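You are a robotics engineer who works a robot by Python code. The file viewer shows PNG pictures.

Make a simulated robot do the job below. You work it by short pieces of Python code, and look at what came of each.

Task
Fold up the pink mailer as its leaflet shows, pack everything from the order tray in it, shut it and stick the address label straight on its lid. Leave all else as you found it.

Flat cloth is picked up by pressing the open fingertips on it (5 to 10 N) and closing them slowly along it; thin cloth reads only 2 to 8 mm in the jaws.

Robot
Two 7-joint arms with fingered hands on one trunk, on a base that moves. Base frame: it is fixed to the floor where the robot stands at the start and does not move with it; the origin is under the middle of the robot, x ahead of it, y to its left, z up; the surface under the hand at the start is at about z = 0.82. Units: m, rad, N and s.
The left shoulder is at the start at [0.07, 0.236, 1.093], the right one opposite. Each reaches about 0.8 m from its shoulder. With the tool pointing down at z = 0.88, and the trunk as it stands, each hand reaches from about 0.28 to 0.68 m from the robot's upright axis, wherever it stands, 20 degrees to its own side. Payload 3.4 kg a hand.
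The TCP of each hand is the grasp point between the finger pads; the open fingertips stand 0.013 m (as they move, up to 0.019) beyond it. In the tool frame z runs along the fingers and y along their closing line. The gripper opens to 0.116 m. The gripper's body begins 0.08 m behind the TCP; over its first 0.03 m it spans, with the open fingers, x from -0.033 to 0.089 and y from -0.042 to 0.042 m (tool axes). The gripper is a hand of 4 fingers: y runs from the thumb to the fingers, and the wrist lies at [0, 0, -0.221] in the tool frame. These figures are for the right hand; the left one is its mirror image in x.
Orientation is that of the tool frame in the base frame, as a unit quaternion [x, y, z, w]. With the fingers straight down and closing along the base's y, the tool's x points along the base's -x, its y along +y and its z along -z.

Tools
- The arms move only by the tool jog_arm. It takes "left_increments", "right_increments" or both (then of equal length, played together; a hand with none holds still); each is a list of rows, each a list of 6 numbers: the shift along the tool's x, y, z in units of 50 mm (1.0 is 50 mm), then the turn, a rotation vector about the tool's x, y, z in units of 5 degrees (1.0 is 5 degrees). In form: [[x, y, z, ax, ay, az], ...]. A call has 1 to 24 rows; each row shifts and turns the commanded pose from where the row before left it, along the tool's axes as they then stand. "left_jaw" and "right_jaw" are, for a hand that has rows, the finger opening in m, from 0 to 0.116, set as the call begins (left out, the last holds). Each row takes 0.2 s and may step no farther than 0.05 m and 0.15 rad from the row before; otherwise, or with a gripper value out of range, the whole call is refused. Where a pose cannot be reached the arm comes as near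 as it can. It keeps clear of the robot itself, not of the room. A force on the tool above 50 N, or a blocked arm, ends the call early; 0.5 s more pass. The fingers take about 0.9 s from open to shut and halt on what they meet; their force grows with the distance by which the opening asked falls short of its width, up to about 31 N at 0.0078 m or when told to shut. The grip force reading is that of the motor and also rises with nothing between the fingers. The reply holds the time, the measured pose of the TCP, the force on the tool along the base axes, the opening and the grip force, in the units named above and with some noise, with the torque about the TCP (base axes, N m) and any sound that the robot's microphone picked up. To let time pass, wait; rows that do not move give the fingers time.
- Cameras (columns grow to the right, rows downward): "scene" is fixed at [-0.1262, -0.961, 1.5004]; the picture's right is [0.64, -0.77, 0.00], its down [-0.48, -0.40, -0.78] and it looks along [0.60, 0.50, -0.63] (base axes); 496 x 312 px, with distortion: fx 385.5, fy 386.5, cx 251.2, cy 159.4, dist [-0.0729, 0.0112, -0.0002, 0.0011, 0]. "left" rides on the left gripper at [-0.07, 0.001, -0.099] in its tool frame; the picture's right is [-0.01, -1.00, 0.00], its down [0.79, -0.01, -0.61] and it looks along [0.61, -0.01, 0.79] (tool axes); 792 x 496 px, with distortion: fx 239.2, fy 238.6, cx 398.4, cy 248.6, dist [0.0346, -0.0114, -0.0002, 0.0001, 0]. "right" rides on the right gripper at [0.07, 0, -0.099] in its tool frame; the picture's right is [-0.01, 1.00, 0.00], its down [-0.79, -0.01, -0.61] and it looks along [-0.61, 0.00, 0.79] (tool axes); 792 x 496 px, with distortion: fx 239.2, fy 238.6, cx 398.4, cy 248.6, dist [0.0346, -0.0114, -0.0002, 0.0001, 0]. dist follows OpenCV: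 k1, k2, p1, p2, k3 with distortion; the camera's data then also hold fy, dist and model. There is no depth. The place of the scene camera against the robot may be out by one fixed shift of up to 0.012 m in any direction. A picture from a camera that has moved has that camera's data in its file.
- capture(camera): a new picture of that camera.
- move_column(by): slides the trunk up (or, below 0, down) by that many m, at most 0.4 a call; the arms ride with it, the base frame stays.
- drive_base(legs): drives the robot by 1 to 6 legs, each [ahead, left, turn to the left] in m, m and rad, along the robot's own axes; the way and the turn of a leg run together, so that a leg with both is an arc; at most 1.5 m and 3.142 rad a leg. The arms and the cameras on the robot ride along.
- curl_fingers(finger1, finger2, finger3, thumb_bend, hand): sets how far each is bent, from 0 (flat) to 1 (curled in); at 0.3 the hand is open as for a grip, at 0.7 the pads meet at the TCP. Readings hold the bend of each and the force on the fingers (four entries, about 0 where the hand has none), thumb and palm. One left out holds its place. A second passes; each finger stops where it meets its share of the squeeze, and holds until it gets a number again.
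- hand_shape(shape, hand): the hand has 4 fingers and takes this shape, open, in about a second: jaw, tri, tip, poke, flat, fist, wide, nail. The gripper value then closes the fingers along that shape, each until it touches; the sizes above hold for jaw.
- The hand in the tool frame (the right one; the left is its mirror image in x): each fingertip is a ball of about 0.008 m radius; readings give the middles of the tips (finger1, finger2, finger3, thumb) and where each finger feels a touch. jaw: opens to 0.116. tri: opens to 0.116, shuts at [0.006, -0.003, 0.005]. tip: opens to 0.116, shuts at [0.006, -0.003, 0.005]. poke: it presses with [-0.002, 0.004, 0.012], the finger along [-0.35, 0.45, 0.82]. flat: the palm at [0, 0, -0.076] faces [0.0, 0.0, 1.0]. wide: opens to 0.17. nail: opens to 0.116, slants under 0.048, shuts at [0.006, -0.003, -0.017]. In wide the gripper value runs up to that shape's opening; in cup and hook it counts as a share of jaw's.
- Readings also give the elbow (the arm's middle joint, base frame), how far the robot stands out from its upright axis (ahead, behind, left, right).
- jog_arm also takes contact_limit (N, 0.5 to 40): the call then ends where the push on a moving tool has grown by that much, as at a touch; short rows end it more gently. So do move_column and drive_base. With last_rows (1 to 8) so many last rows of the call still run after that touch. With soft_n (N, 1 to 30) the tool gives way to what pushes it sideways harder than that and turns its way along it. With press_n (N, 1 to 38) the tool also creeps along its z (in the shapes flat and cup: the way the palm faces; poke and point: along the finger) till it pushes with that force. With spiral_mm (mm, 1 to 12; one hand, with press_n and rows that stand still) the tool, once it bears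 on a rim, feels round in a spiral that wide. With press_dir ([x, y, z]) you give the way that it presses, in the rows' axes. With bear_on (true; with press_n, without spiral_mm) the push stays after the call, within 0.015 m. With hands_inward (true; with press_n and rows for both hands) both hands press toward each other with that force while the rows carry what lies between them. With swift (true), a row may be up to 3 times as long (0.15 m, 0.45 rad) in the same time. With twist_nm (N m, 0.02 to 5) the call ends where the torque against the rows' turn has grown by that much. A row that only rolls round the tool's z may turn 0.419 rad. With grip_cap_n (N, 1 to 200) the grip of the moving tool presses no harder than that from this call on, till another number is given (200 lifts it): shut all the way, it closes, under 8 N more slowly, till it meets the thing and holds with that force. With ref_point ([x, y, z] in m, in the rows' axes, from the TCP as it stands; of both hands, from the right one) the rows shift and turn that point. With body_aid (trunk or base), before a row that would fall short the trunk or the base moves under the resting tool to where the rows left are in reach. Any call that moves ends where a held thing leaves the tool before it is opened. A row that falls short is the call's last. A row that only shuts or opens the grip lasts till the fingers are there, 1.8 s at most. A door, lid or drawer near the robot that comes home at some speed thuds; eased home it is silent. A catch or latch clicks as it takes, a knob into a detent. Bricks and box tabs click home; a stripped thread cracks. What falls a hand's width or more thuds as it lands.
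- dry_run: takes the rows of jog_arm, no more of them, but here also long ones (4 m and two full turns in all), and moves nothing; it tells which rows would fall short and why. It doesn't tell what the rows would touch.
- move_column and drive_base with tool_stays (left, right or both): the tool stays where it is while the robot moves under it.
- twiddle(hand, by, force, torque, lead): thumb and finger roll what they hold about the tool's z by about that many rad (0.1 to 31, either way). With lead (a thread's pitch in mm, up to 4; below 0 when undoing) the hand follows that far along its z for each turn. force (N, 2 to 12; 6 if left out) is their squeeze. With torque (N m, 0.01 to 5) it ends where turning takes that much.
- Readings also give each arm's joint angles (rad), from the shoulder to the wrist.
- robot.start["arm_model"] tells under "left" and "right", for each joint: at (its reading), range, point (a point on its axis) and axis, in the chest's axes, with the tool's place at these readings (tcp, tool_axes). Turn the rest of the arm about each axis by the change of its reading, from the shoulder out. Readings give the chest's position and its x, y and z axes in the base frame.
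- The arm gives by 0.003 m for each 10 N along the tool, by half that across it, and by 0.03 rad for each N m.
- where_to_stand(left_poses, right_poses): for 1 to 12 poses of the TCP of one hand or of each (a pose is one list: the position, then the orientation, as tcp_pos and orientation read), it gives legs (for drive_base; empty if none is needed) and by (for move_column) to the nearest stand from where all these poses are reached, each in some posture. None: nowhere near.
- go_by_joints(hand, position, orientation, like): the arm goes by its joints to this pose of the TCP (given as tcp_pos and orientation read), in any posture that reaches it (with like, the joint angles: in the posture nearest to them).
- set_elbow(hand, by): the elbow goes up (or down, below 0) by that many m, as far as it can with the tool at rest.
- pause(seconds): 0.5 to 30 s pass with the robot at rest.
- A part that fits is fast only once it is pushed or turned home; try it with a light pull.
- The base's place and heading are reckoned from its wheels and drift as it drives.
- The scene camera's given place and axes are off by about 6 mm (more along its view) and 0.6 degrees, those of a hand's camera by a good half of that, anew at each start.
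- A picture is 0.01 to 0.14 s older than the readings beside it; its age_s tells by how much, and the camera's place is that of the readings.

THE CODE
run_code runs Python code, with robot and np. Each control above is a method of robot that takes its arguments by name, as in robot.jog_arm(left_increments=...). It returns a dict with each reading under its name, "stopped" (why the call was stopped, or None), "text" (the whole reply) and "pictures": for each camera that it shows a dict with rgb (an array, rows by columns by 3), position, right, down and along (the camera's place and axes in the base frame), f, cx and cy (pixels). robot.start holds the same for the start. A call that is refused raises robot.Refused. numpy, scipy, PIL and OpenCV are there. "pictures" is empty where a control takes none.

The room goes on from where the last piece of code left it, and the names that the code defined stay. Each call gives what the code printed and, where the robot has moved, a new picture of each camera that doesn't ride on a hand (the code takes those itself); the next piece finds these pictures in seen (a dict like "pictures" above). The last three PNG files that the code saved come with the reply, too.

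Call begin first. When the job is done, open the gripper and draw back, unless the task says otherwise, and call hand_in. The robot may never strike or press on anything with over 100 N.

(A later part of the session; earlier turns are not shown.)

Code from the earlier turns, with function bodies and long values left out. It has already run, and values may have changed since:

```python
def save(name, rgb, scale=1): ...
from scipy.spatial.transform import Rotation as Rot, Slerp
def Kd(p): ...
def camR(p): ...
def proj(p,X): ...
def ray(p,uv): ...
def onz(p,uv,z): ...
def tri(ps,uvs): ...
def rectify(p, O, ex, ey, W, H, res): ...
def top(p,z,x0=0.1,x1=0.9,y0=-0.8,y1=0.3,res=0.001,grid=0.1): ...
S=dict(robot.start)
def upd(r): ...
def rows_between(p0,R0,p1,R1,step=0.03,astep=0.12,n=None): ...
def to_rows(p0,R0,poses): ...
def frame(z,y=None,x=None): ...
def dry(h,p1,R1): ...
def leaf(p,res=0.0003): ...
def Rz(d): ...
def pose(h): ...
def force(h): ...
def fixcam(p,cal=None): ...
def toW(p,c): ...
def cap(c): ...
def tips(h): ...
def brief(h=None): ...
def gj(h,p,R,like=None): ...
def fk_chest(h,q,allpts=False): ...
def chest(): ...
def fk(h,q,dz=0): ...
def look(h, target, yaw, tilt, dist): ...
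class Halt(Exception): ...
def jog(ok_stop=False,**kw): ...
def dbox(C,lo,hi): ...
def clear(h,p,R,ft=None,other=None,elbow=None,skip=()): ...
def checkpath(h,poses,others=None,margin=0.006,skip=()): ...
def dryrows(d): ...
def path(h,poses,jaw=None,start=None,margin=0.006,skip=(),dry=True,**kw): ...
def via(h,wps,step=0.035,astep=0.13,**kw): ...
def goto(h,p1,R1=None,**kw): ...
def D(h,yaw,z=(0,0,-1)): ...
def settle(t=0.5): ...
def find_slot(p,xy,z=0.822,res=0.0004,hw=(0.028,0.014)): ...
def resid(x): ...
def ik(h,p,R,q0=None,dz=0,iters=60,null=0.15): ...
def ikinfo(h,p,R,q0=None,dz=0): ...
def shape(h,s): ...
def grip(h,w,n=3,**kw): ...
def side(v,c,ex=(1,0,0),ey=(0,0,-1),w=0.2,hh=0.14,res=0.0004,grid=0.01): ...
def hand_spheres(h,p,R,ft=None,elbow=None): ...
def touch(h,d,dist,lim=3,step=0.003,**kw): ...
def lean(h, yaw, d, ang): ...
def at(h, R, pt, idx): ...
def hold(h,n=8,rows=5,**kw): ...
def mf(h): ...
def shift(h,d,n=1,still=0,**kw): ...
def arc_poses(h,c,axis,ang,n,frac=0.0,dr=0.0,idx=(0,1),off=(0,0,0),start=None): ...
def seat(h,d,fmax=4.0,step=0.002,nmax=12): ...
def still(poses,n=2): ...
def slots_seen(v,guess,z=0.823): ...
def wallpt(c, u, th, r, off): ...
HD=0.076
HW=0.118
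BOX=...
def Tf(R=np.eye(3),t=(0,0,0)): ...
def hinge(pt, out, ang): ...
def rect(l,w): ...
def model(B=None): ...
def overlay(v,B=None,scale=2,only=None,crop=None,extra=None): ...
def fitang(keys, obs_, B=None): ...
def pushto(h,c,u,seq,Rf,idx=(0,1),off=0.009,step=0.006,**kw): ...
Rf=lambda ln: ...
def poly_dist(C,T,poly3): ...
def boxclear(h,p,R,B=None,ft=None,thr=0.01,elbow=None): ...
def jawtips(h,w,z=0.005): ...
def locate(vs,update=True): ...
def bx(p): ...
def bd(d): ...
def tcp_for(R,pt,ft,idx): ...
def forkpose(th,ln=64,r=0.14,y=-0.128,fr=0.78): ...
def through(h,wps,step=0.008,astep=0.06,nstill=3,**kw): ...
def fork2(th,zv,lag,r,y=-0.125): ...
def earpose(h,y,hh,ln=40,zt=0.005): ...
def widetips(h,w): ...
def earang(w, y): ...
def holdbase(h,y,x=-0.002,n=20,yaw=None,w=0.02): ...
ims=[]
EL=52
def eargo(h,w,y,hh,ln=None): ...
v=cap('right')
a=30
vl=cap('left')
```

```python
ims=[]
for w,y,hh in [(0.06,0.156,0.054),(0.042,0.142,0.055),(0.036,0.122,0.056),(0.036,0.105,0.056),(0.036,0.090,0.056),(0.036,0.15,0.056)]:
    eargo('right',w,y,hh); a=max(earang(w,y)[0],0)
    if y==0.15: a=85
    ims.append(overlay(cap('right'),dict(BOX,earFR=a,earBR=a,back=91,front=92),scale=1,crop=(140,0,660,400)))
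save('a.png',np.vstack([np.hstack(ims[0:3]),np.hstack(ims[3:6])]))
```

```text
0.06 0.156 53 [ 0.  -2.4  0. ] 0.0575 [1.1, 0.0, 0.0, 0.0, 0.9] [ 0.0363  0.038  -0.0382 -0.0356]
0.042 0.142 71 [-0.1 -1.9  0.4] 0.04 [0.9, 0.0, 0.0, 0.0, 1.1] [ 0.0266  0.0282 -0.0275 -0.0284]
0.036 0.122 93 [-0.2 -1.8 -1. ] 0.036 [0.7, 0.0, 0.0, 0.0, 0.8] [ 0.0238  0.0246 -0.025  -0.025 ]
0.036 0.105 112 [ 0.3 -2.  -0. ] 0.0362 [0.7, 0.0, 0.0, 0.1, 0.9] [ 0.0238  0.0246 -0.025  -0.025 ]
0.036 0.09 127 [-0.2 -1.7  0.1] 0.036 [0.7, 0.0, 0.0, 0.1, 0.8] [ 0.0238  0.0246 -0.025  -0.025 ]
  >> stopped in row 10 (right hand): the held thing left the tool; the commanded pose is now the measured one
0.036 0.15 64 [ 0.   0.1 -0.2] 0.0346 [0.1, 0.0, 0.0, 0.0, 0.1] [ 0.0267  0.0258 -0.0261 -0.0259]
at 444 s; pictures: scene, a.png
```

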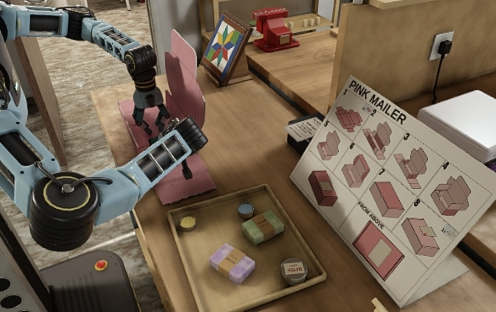

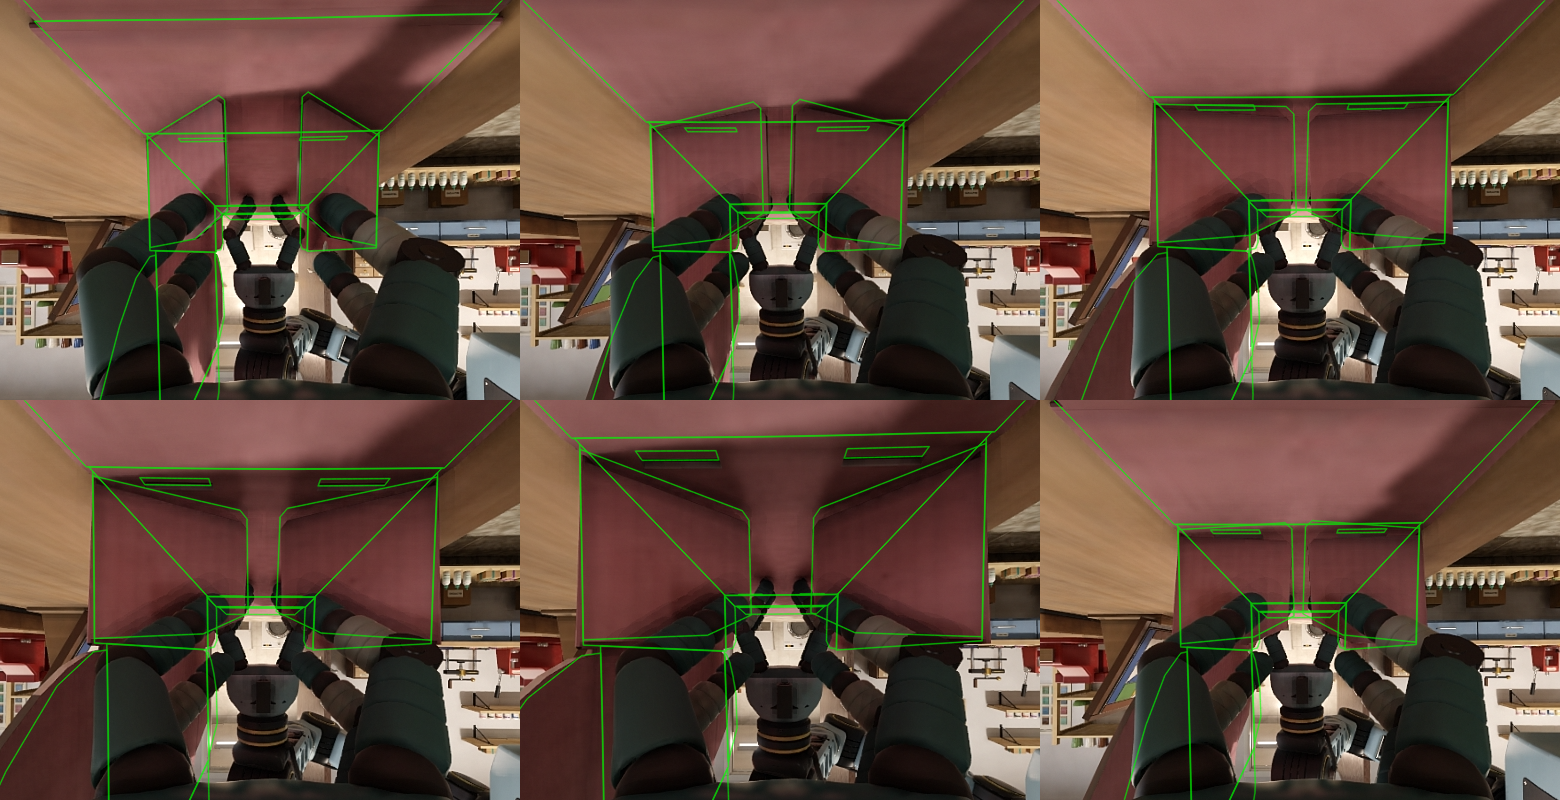

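```python
BOX.update(earFR=88,earBR=88,back=86,front=89)
p,R=pose('right')
via('right',[(p+[0,-0.03,0.03],R),(bx([-0.005,-0.125,0.13]),D('right',-90+BOX['yaw']))],jaw=0.1)
v=cap('right'); save('a.png',overlay(v))
```

```text
at 446 s; pictures: scene, a.png
```

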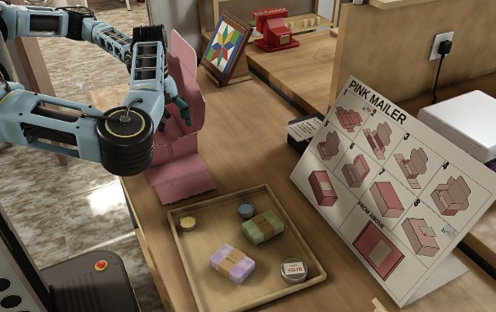

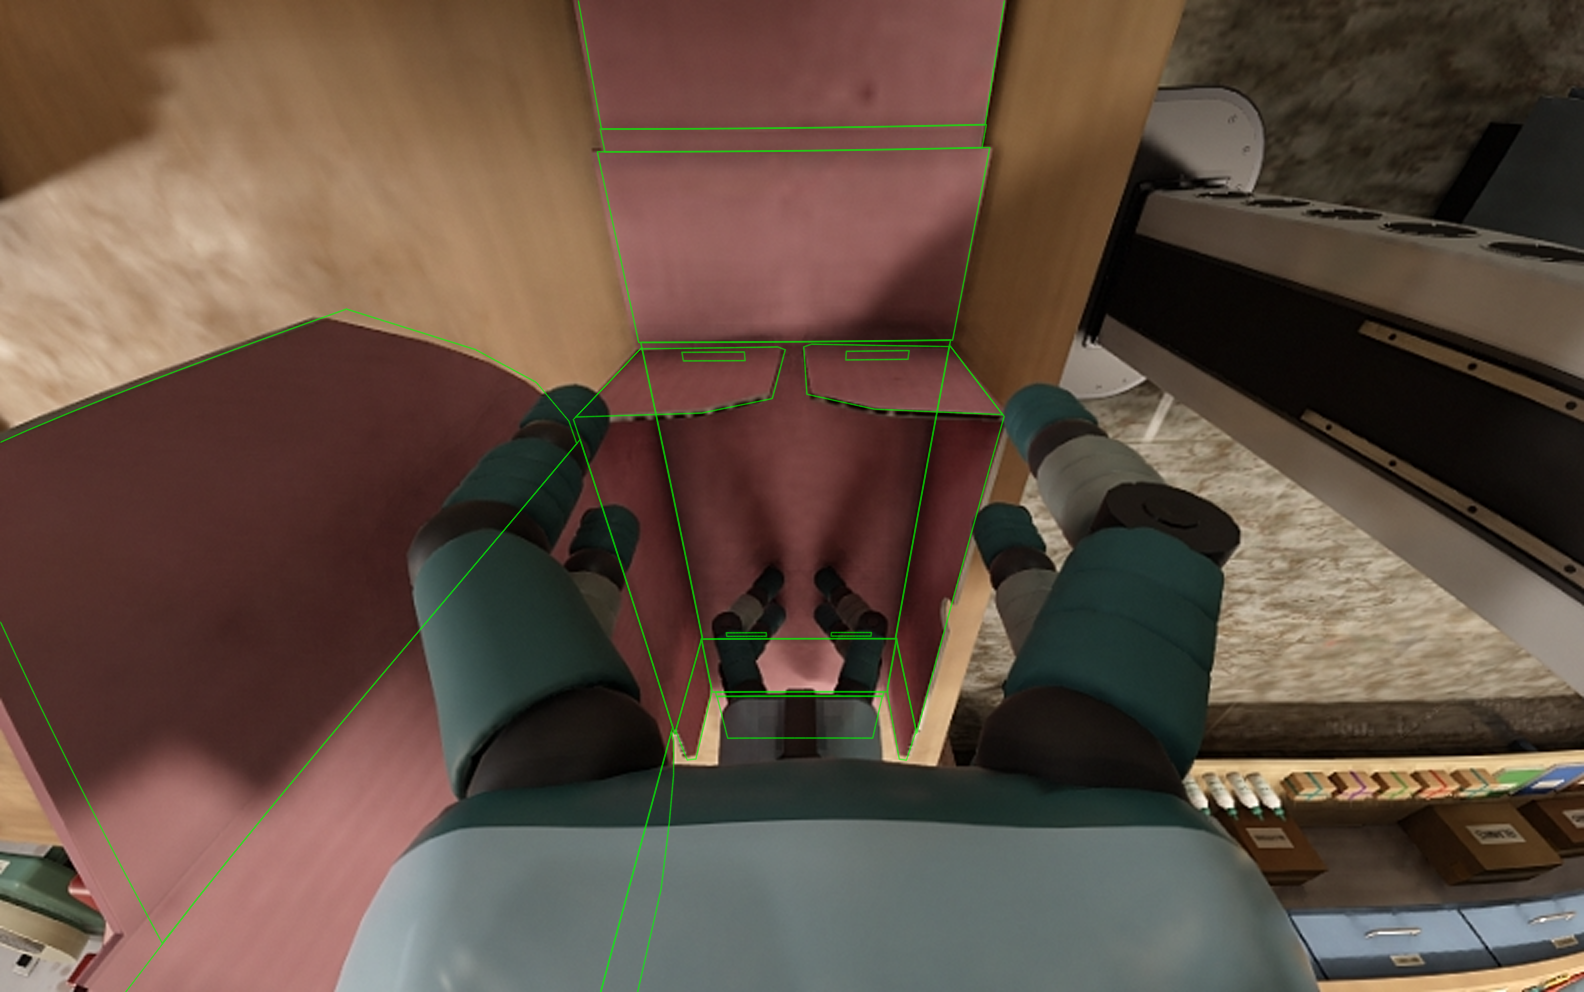

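```python
BOX.update(back=84)
shift('left',[0,0,0.11],n=5)
goto('left',bx([-0.005,0.25,0.14]),lean('left',90,[0,-1],25))
shape('right','jaw')
holdbase('right',-0.055)
shape('left','wide'); grip('left',0.17,4)
f_=np.array(S['left_fingertips']); print(f_)
via('left',[earpose('left',0.25,0.075,EL),earpose('left',0.21,0.054,EL,zt=f_[0,2])])
print(boxclear('left',*earpose('left',0.178,0.054,EL,zt=f_[0,2]),thr=0.015))
save('b.png',overlay(cap('left')))
```

```text
>> stopped in row 7 (right hand): the force on the tool changed by as much as was asked; the commanded pose now lies on the row's line, as far along as the tool got
right p [ 0.4273 -0.0523  0.8372] z [ 0.  0. -1.] y [-1.    0.03 -0.  ] F [-1.5 -0.2 21.5] w 0.0207 ff [7.1, 5.2, 6.6, 0.1, 2.4, 0.1] J [ 1.1   0.47 -1.42  1.74 -1.99  1.57  1.27] elb [ 0.3  -0.33  1.07]
[[-0.0192  0.0945 -0.013 ]
 [ 0.0193  0.094  -0.014 ]
 [ 0.0193 -0.0939 -0.0132]
 [-0.019  -0.0911 -0.0107]]
{'dustL': (0.0106, 'tip'), 'earBL': (-0.0069, 'f'), 'earFL': (0.0011, 'f')}
at 462 s; pictures: scene, b.png
```

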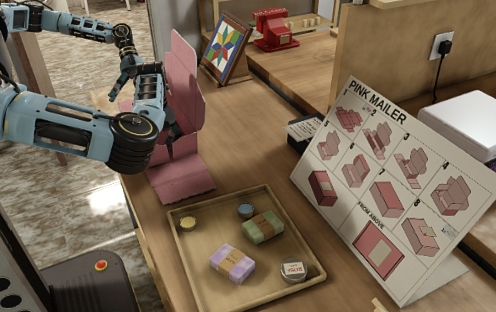

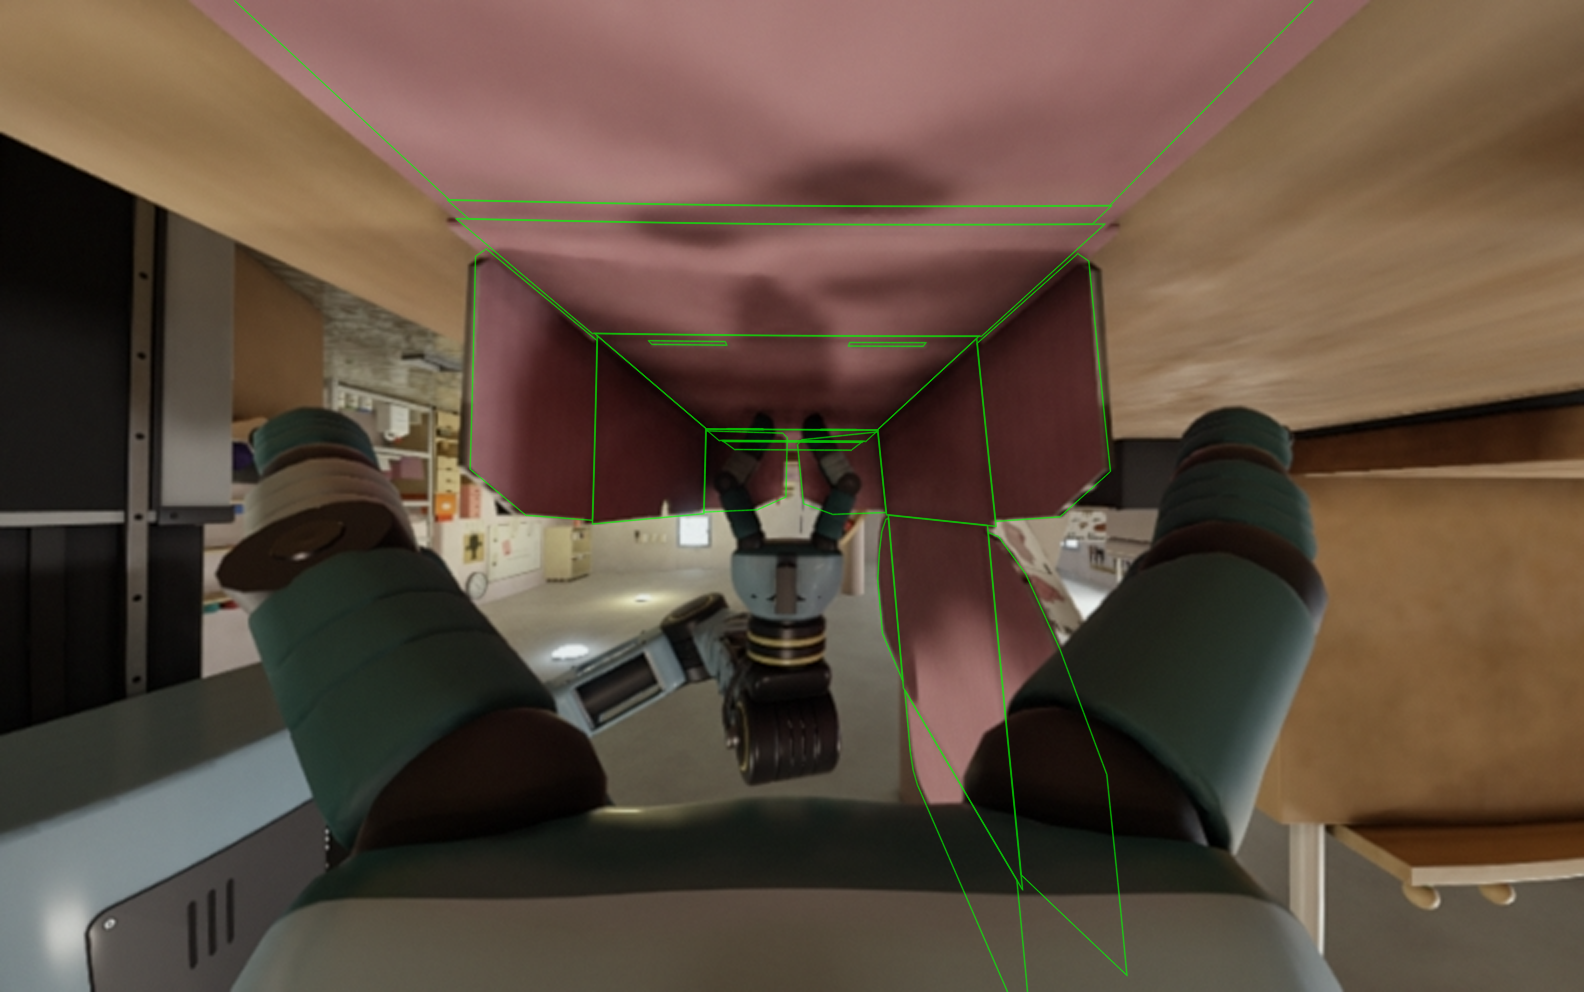

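```python
p,R=earpose('left',0.21,0.054,EL,zt=-0.013); p2,_=earpose('left',0.178,0.054,EL,zt=-0.013)
through('left',[(p+[0.004,0,0],R),(p2+[0.004,0,0],R)],step=0.005); print(mf('left'))
ims=[]
for w,y,hh in [(0.15,0.177,0.054),(0.13,0.176,0.054),(0.11,0.174,0.054),(0.085,0.168,0.054),(0.06,0.156,0.054),(0.042,0.142,0.055),(0.036,0.122,0.056),(0.036,0.090,0.056),(0.036,0.15,0.056)]:
    eargo('left',w,y,hh); a=max(earang(w,y)[0],0)
    if y==0.15: a=88
    ims.append(overlay(cap('left'),dict(BOX,earFL=a,earBL=a),scale=1,crop=(140,0,660,400)))
save('a.png',np.vstack([np.hstack(ims[0:3]),np.hstack(ims[3:6]),np.hstack(ims[6:9])]))
BOX.update(earFL=88,earBL=88)
p,R=pose('left')
via('left',[(p+[0,0.03,0.03],R),(bx([-0.005,0.125,0.13]),D('left',90+BOX['yaw']))],jaw=0.1)
v=cap('left'); save('b.png',overlay(v))
```

```text
[-0.0676  0.8738  0.57  ]
0.15 0.177 2 [-0.4 -0.3  0. ] 0.1345 [0.2, 0.0, 0.0, 0.0, 0.4] [ 0.0753  0.0751 -0.0733 -0.0754]
0.13 0.176 12 [-0.1 -0.1 -0.4] 0.1014 [0.3, 0.1, 0.0, 0.0, 0.6] [ 0.0582  0.0576 -0.0567 -0.0587]
0.11 0.174 21 [-0.   1.   0.2] 0.1108 [0.3, 0.1, 0.1, 0.0, 0.7] [ 0.0626  0.0609 -0.0609 -0.0634]
  >> stopped in row 3 (left hand): the held thing left the tool; the commanded pose is now the measured one
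0.085 0.168 35 [0.2 0.1 0.4] 0.0841 [0.2, 0.0, 0.0, 0.0, 0.3] [ 0.05    0.05   -0.0505 -0.0503]
0.06 0.156 53 [ 0.  -0.1 -0.2] 0.059 [0.1, 0.1, 0.0, 0.1, 0.0] [ 0.0372  0.0374 -0.0382 -0.0382]
0.042 0.142 71 [ 0.1 -0.1  0.2] 0.0414 [0.1, 0.0, 0.0, 0.0, 0.0] [ 0.0292  0.0284 -0.0291 -0.0289]
0.036 0.122 93 [-0.3 -0.1 -0. ] 0.035 [0.1, 0.1, 0.0, 0.1, 0.0] [ 0.0245  0.0259 -0.0247 -0.0258]
0.036 0.09 127 [-0.  -0.   0.1] 0.035 [0.1, 0.0, 0.0, 0.0, 0.1] [ 0.0245  0.0259 -0.0247 -0.0258]
0.036 0.15 64 [-0.2 -0.4  0. ] 0.035 [0.0, 0.1, 0.0, 0.1, 0.0] [ 0.0245  0.0259 -0.0247 -0.0258]
at 497 s; pictures: scene, a.png, b.png
```

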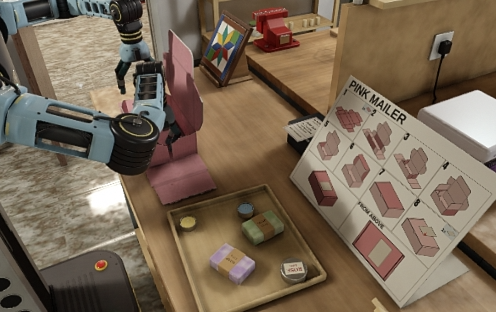

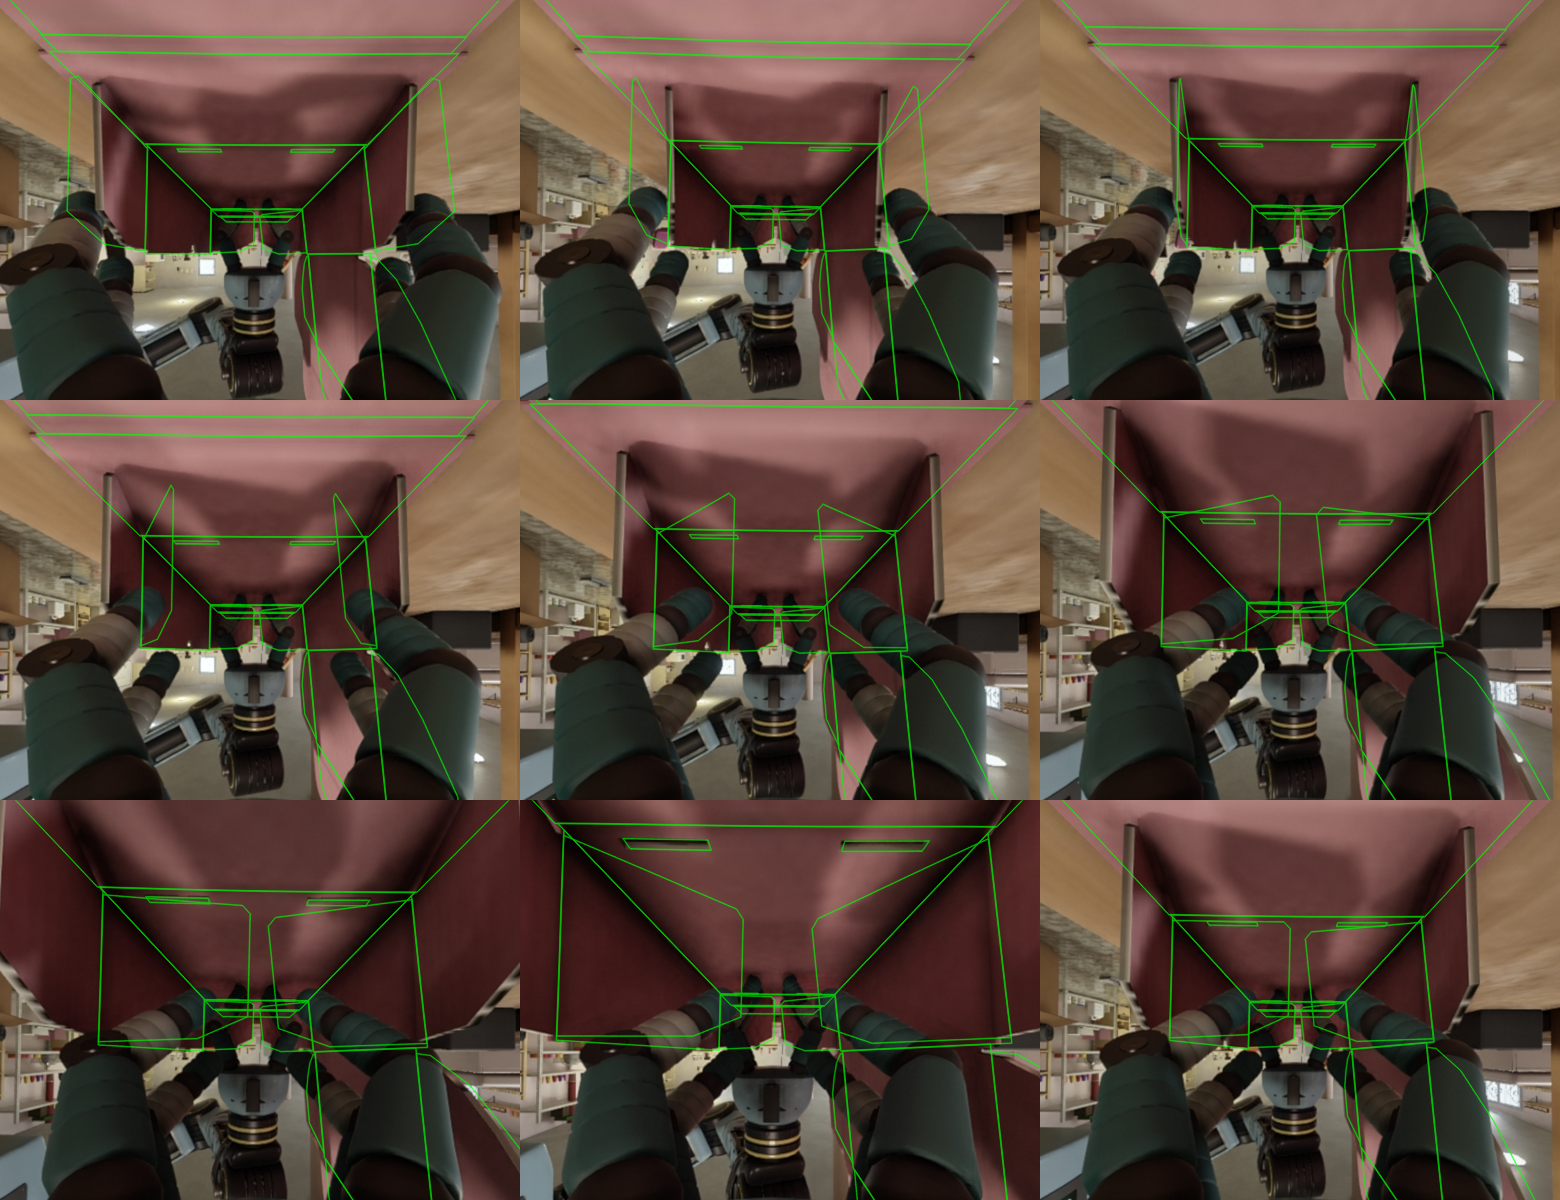

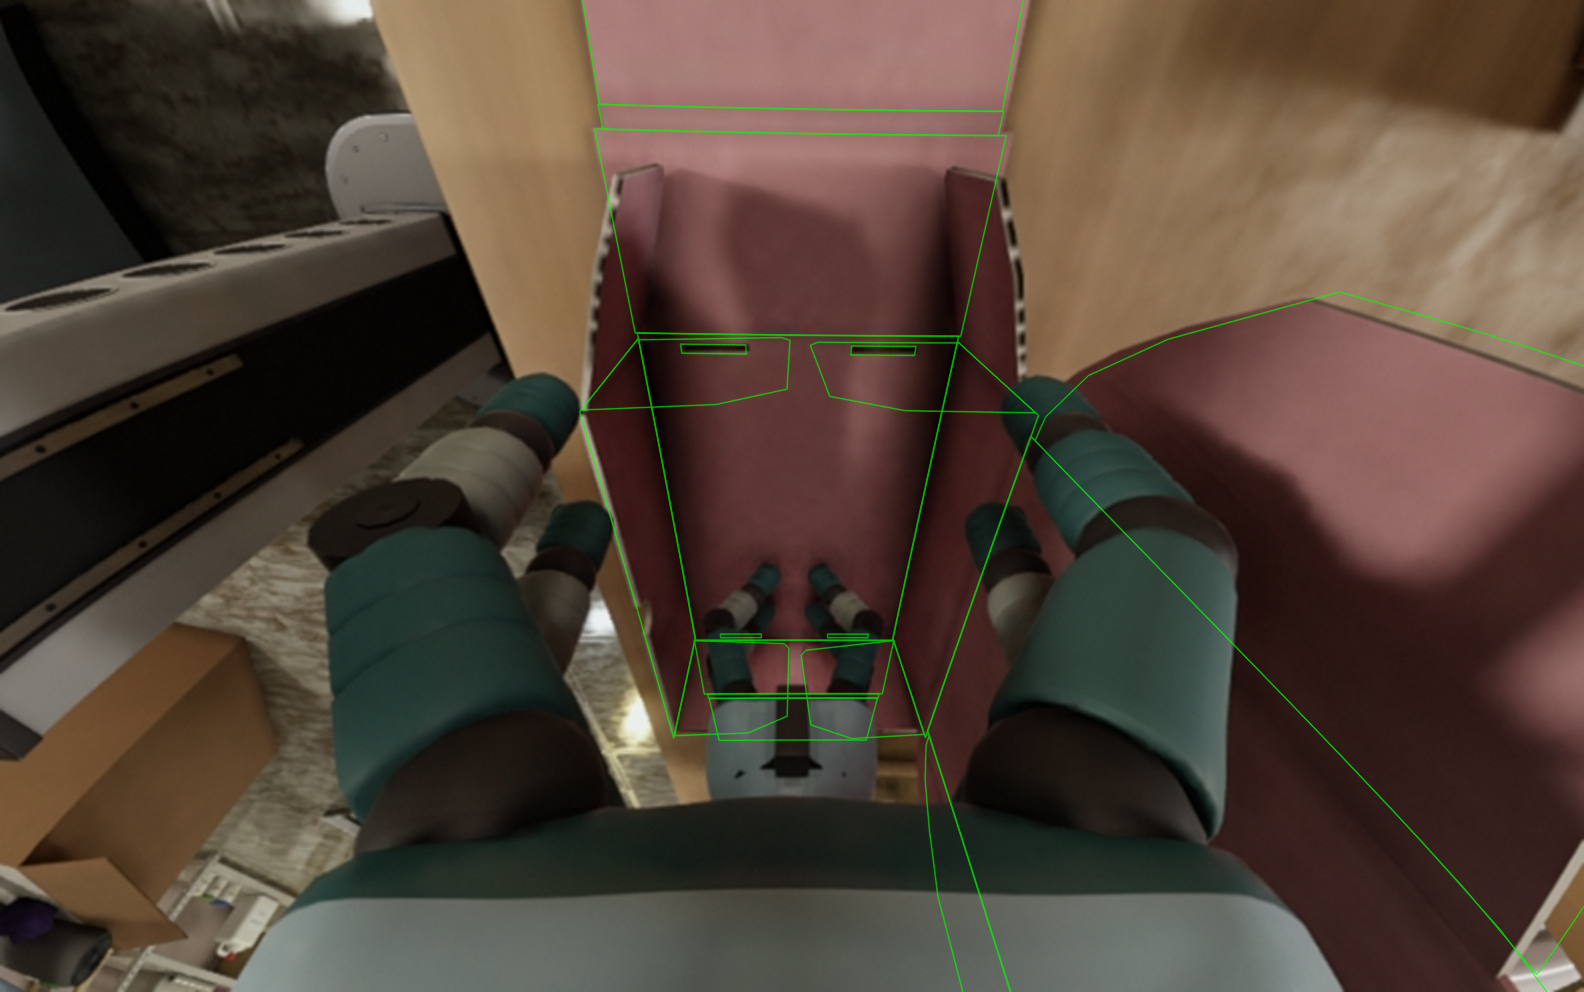

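```python
BOX.update(earFL=10,earBL=12,back=86)
EL=58
via('left',[earpose('left',0.20,0.13,35),earpose('left',0.235,0.075,EL)])
grip('left',0.17,6); print(S['left_fingertips'])
through('left',[earpose('left',0.21,0.050,EL,zt=-0.013),earpose('left',0.168,0.050,EL,zt=-0.013)],step=0.006); print(mf('left'))
ims=[]
for w,y,hh in [(0.13,0.167,0.050),(0.11,0.165,0.050),(0.085,0.160,0.050),(0.06,0.150,0.051)]:
    eargo('left',w,y,hh); a=max(earang(w,y)[0],0)
    ims.append(overlay(cap('left'),dict(BOX,earFL=a,earBL=a),scale=1,crop=(140,0,660,400)))
save('a.png',np.vstack([np.hstack(ims[0:2]),np.hstack(ims[2:4])]),1.5)
```

```text
[[-0.0195, 0.0919, -0.0113], [0.0188, 0.0941, -0.0138], [0.0191, -0.0916, -0.0116], [-0.0185, -0.0908, -0.0112]]
[-0.1493  0.0819 -0.09  ]
0.13 0.167 14 [ 0.  -0.1  0. ] 0.1312 [0.0, 0.0, 0.1, 0.1, 0.1] [ 0.0729  0.0721 -0.0724 -0.073 ]
0.11 0.165 25 [0.1 0.1 0.1] 0.1112 [0.1, 0.0, 0.0, 0.0, 0.0] [ 0.0629  0.064  -0.0625 -0.0636]
0.085 0.16 40 [0.4 1.8 0.3] 0.0484 [0.8, 0.0, 0.0, 0.0, 1.0] [ 0.0313  0.0337 -0.0313 -0.0315]
0.06 0.15 58 [0.1 2.2 0. ] 0.0587 [0.7, 0.0, 0.1, 0.1, 1.0] [ 0.0359  0.0374 -0.0366 -0.0379]
at 522 s; pictures: scene, a.png
```

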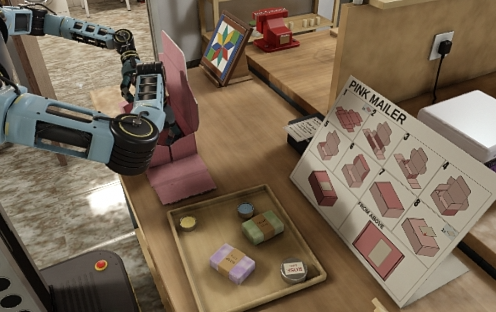

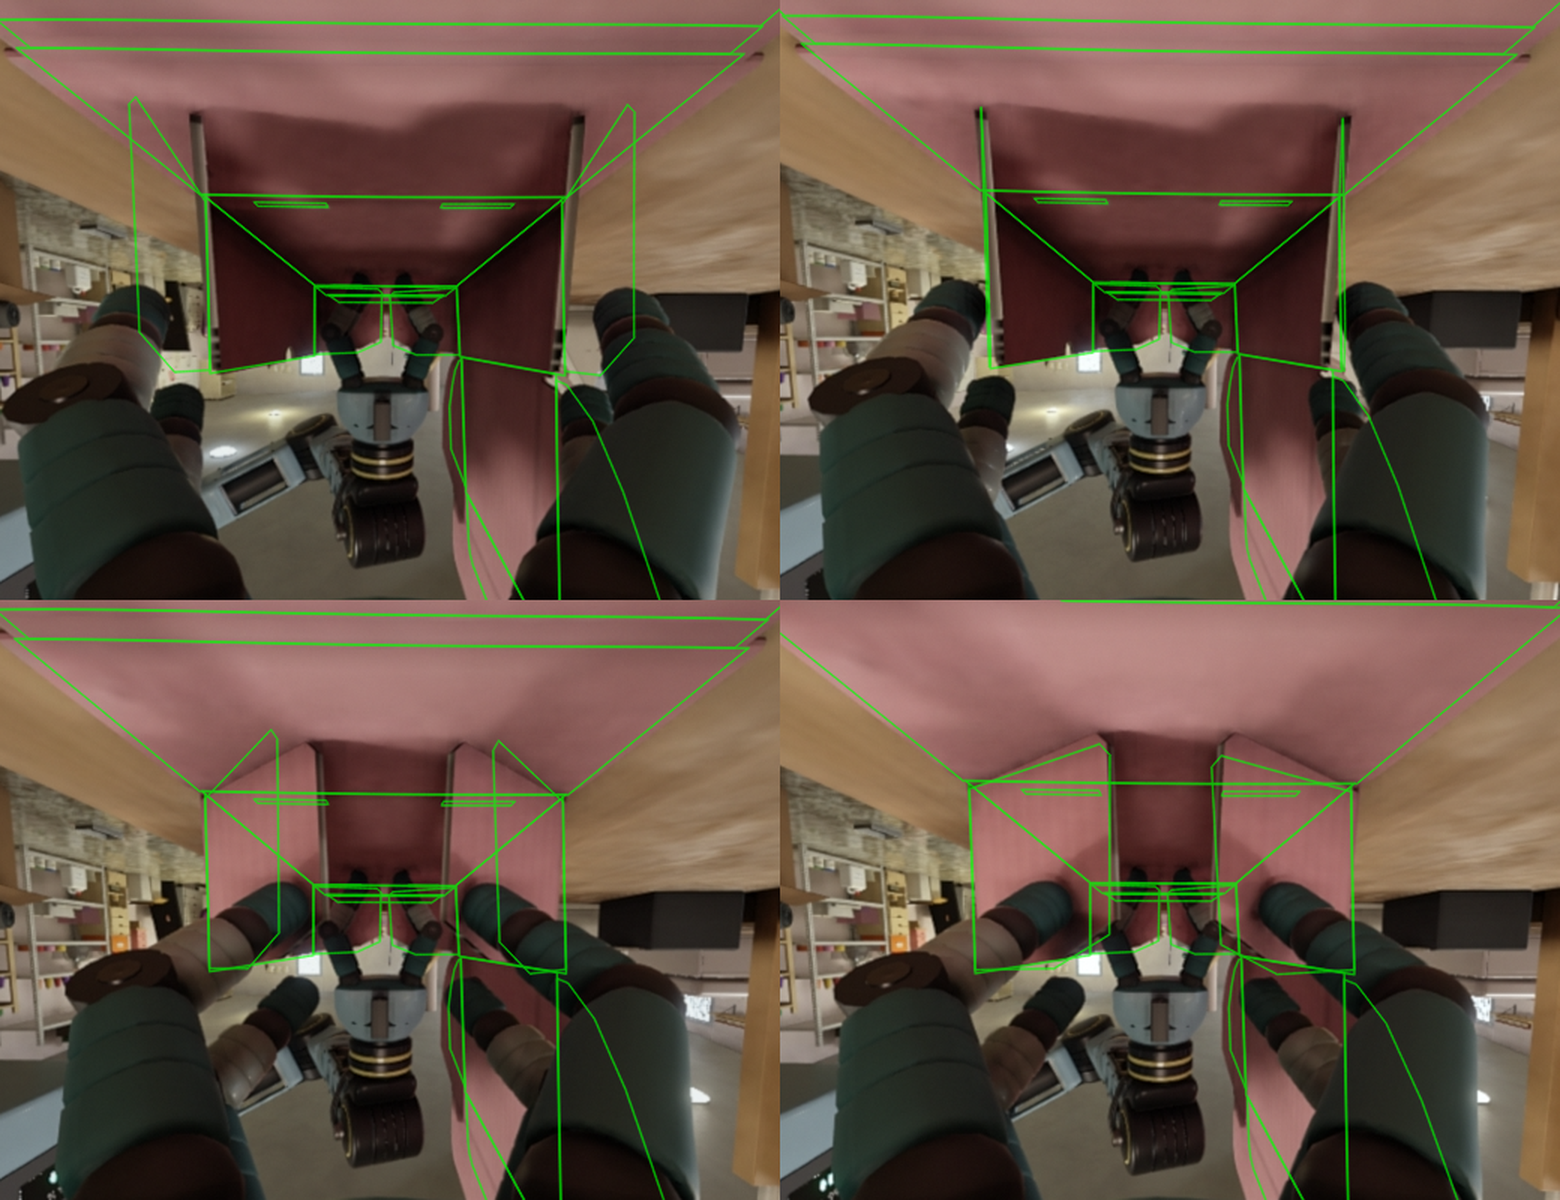

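```python
ims=[]
for w,y,hh in [(0.058,0.138,0.052),(0.04,0.13,0.053),(0.036,0.115,0.054),(0.036,0.090,0.054),(0.036,0.15,0.054)]:
    eargo('left',w,y,hh); a=max(earang(w,y)[0],0)
    if y==0.15: a=88
    ims.append(overlay(cap('left'),dict(BOX,earFL=a,earBL=a),scale=1,crop=(140,0,660,400)))
ims.append(ims[0]*0)
save('a.png',np.vstack([np.hstack(ims[0:3]),np.hstack(ims[3:6])]))
BOX.update(earFL=88,earBL=88)
p,R=pose('left')
via('left',[(p+[0,0.03,0.03],R),(bx([-0.015,0.125,0.13]),D('left',90+BOX['yaw']))],jaw=0.1)
v=cap('left'); save('b.png',overlay(v))
```

```text
0.058 0.138 72 [ 0.2  3.2 -0.3] 0.0588 [1.6, 0.1, 0.0, 0.0, 1.4] [ 0.0376  0.0374 -0.0366 -0.0375]
0.04 0.13 84 [0.2 2.  0.8] 0.0367 [0.8, 0.1, 0.0, 0.0, 0.8] [ 0.0243  0.0258 -0.026  -0.0253]
0.036 0.115 101 [0.1 1.9 0. ] 0.038 [0.8, 0.0, 0.0, 0.1, 0.7] [ 0.0255  0.0258 -0.026  -0.0273]
0.036 0.09 127 [ 0.3  1.9 -0.2] 0.038 [0.9, 0.0, 0.1, 0.0, 0.9] [ 0.0255  0.0258 -0.026  -0.0273]
  >> stopped in row 10 (left hand): the held thing left the tool; the commanded pose is now the measured one
0.036 0.15 64 [-0.2 -0.1  0.2] 0.0409 [0.0, 0.0, 0.0, 0.0, 0.1] [ 0.028   0.0279 -0.0283 -0.0279]
at 536 s; pictures: scene, a.png, b.png
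```

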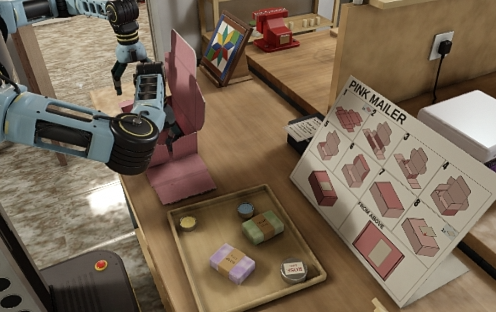

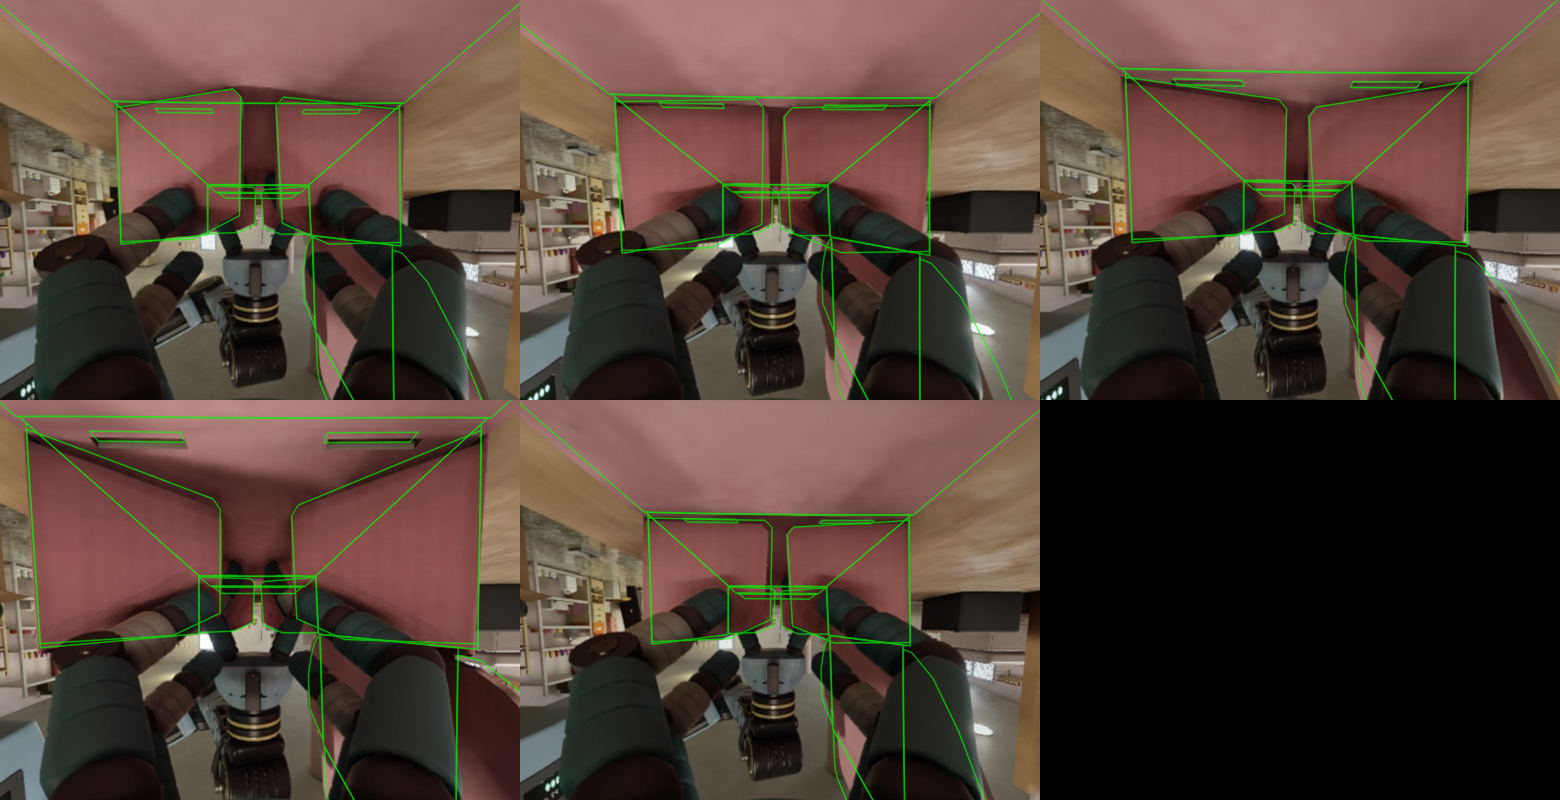

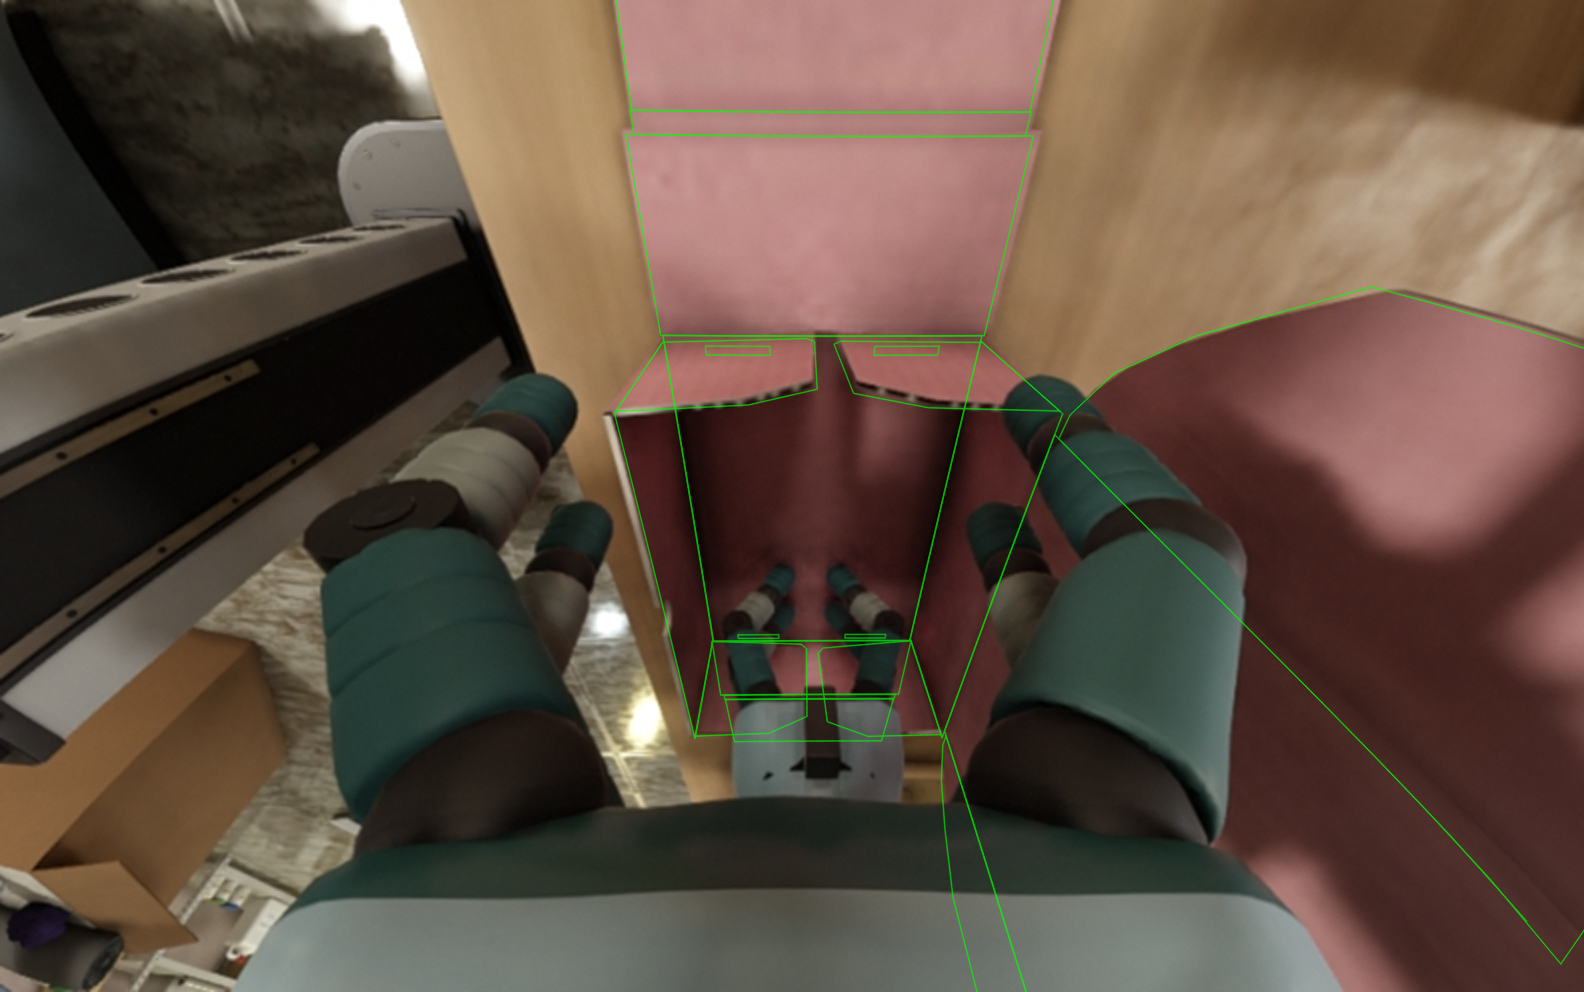

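```python
BOX.update(earFL=85,earBL=85,front=88,back=86)
def sidepose(h,th,r,ln,w=0.05,x=0.0,off=0.0093,ftv=None):
    s=1 if h=='left' else -1
    R=lean(h,180+BOX['yaw'],bd([0,-s,0]),ln)
    f_=jawtips(h,w) if ftv is None else ftv
    t=wallpt(bx([x,s*HW,0]),bd([0,s,0]),th,r,off)
    return tcp_for(R,t,f_,(2,3)),R
print(lean('left',180,[0,-1],55).apply(jawtips('left',0.05)))
sq=[(8,0.135,55),(20,0.125,50),(35,0.112,40),(50,0.10,30),(70,0.096,16),(90,0.094,3)]
for h in ('left','right'):
    q=None;n='L' if h=='left' else 'R';s=1 if h=='left' else -1
    for th,r_,ln in sq:
        p,R=sidepose(h,th,r_,ln,x=-0.015); q=ikinfo(h,p,R,ik(h,p,R,[1.3,1,-1.6,1.9,-1.5,1.2,2.0])[0])
        o=(bx([0,-s*0.06,0.014]),D('right' if h=='left' else 'left',-s*90))
        print('   ',th,boxclear(h,p,R,dict(BOX,**{'side'+n:th}),jawtips(h,0.05),thr=0.008),{k:(round(float(a),3),b_) for k,(a,b_) in clear(h,p,R,jawtips(h,0.05),other=o).items() if a<0.03})
```

```text
[[-0.019  -0.023   0.0242]
 [ 0.019  -0.023   0.0242]
 [ 0.019   0.0148 -0.0299]
 [-0.019   0.0148 -0.0299]]
left err 0.0000 q [ 1.    1.26 -1.46  1.58 -0.68  1.07  1.36] margin 0.93 j4 elb [0.16 0.49 1.12]
    8 {'inL': (-0.0013, 'f')} {'table': (0.014, 'f')}
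left err 0.0000 q [ 1.08  1.3  -1.46  1.73 -0.82  1.03  1.56] margin 0.79 j4 elb [0.16 0.49 1.13]
    20 {'inL': (0.0001, 'tip')} {}
left err 0.0000 q [ 1.2   1.27 -1.47  1.89 -1.09  1.03  1.92] margin 0.62 j4 elb [0.17 0.49 1.14]
    35 {'inL': (0.0001, 'tip')} {}
left err 0.0000 q [ 1.3   1.17 -1.5   1.98 -1.33  1.1   2.24] margin 0.53 j4 elb [0.2  0.48 1.15]
    50 {'inL': (0.0001, 'tip')} {}
left err 0.0000 q [ 1.43  0.95 -1.55  2.01 -1.54  1.29  2.58] margin 0.42 j7 elb [0.25 0.44 1.15]
    70 {'stripL': (0.0076, 'tip'), 'inL': (0.0001, 'tip')} {}
left err 0.0000 q [ 1.45  0.68 -1.55  1.94 -1.66  1.5   2.79] margin 0.21 j7 elb [0.3  0.39 1.15]
    90 {'stripL': (0.006, 'tip'), 'inL': (0.0001, 'tip')} {}
right err 0.0000 q [ 0.97  1.34 -1.48  1.7  -0.65  0.97  1.37] margin 0.82 j4 elb [ 0.15 -0.49  1.13]
    8 {'inR': (-0.0013, 'f')} {'tray': (-0.011, 'f'), 'table': (0.014, 'f')}
right err 0.0000 q [ 1.05  1.37 -1.48  1.83 -0.82  0.94  1.6 ] margin 0.68 j4 elb [ 0.14 -0.5   1.14]
    20 {'inR': (0.0001, 'tip')} {'tray': (0.021, 'f')}
right err 0.0000 q [ 1.18  1.33 -1.48  1.98 -1.13  0.96  1.99] margin 0.53 j4 elb [ 0.16 -0.49  1.15]
    35 {'inR': (0.0001, 'tip')} {}
right err 0.0000 q [ 1.29  1.21 -1.51  2.06 -1.38  1.05  2.34] margin 0.45 j4 elb [ 0.19 -0.48  1.15]
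    50 {'inR': (0.0001, 'tip')} {}
right err 0.0000 q [ 1.43  0.97 -1.56  2.07 -1.56  1.27  2.68] margin 0.33 j7 elb [ 0.25 -0.44  1.16]
    70 {'stripR': (0.0076, 'tip'), 'inR': (0.0001, 'tip')} {}
right err 0.0000 q [ 1.39  0.69 -1.48  1.97 -1.7   1.54  2.88] margin 0.13 j7 elb [ 0.3  -0.38  1.14]
    90 {'stripR': (0.006, 'tip'), 'inR': (0.0001, 'tip')} {}
at 536 s; pictures: none, as the robot has not moved
```

```python
def pinchfront(h):
    yaw=(90 if h=='left' else -90)+BOX['yaw']
    pw=bx([-HD-0.001,0.0,0.057]);R=D(h,yaw)
    via(h,[(pw+[0,0,0.06],R),(pw,R)],jaw=0.035,step=0.02)
    grip(h,0.0,6,grip_cap_n=12); brief(h)
    return pose(h)
def tiltposes(p0,R0,a0,a1,n=8):
    c=bx([HD,0,-0.001]);ax=bd([0,1,0]);out=[]
    for a in np.linspace(a0,a1,n+1)[1:]:
        Q=Rot.from_rotvec(ax*np.deg2rad(a)); out.append((c+Q.apply(p0-c),Q*R0))
    return out
shape('left','jaw')
p,R=sidepose('left',10,0.135,55,x=-0.04)
via('left',[(bx([-0.02,0.22,0.14]),lean('left',130,[0,-1],25)),(p+[0,0.06,0.05],R),(p+[0,0.05,0.0],R)],jaw=0.05)
print(tips('left'))
shift('right',[0,0,0.10],n=5)
pr0,Rr0=pinchfront('right')
path('right',still(tiltposes(pr0,Rr0,0,20),3)); print(mf('right'))
save('a.png',overlay(cap('left')))
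```

```text
Traceback (most recent call last):
  File "code64", line 15, in <module>
    via('left',[(bx([-0.02,0.22,0.14]),lean('left',130,[0,-1],25)),(p+[0,0.06,0.05],R),(p+[0,0.05,0.0],R)],jaw=0.05)
    ~~~^^^^^^^^^^^^^^^^^^^^^^^^^^^^^^^^^^^^^^^^^^^^^^^^^^^^^^^^^^^^^^^^^^^^^^^^^^^^^^^^^^^^^^^^^^^^^^^^^^^^^^^^^^^^^
  File "code12", line 68, in via
    return path(h,poses,**kw)
  File "code12", line 54, in path
    checkpath(h,poses,margin=margin,skip=skip)
    ~~~~~~~~~^^^^^^^^^^^^^^^^^^^^^^^^^^^^^^^^^
  File "code12", line 47, in checkpath
    if bad: raise Halt('clearance %s %s'%(h,bad))
            ^^^^^^^^^^^^^^^^^^^^^^^^^^^^^^^^^^^^^
Halt: clearance left {'table': (-0.0005, 'f', 16)}
at 537 s; pictures: scene
```

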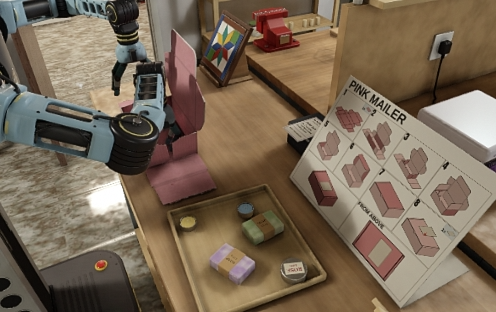

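```python
grip('left',0.05,4)
p,R=sidepose('left',10,0.135,55,x=-0.04)
via('left',[(bx([-0.02,0.22,0.14]),lean('left',130,[0,-1],25)),(p+[0,0.06,0.05],R),(p+[0,0.05,0.0],R)])
print(tips('left'))
shift('right',[0,0,0.10],n=5)
pr0,Rr0=pinchfront('right')
path('right',still(tiltposes(pr0,Rr0,0,20),3)); print(mf('right'))
save('a.png',overlay(cap('left')))
```

```text
[[0.3768 0.2699 0.8914]
 [0.4155 0.2682 0.8914]
 [0.4161 0.307  0.8378]
 [0.3773 0.3087 0.8379]]
right p [0.3534 0.0038 0.8786] z [ 0.  0. -1.] y [-1.    0.03 -0.  ] F [ 0.  -0.6  0.3] w 0.0 ff [11.4, 9.7, 8.7, 0.0, 12.3, 0.0] J [ 1.25  0.34 -1.52  1.93 -1.88  1.62  1.61] elb [ 0.32 -0.3   1.1 ]
[-0.0179  0.0467  0.16  ]
at 552 s; pictures: scene, a.png
```

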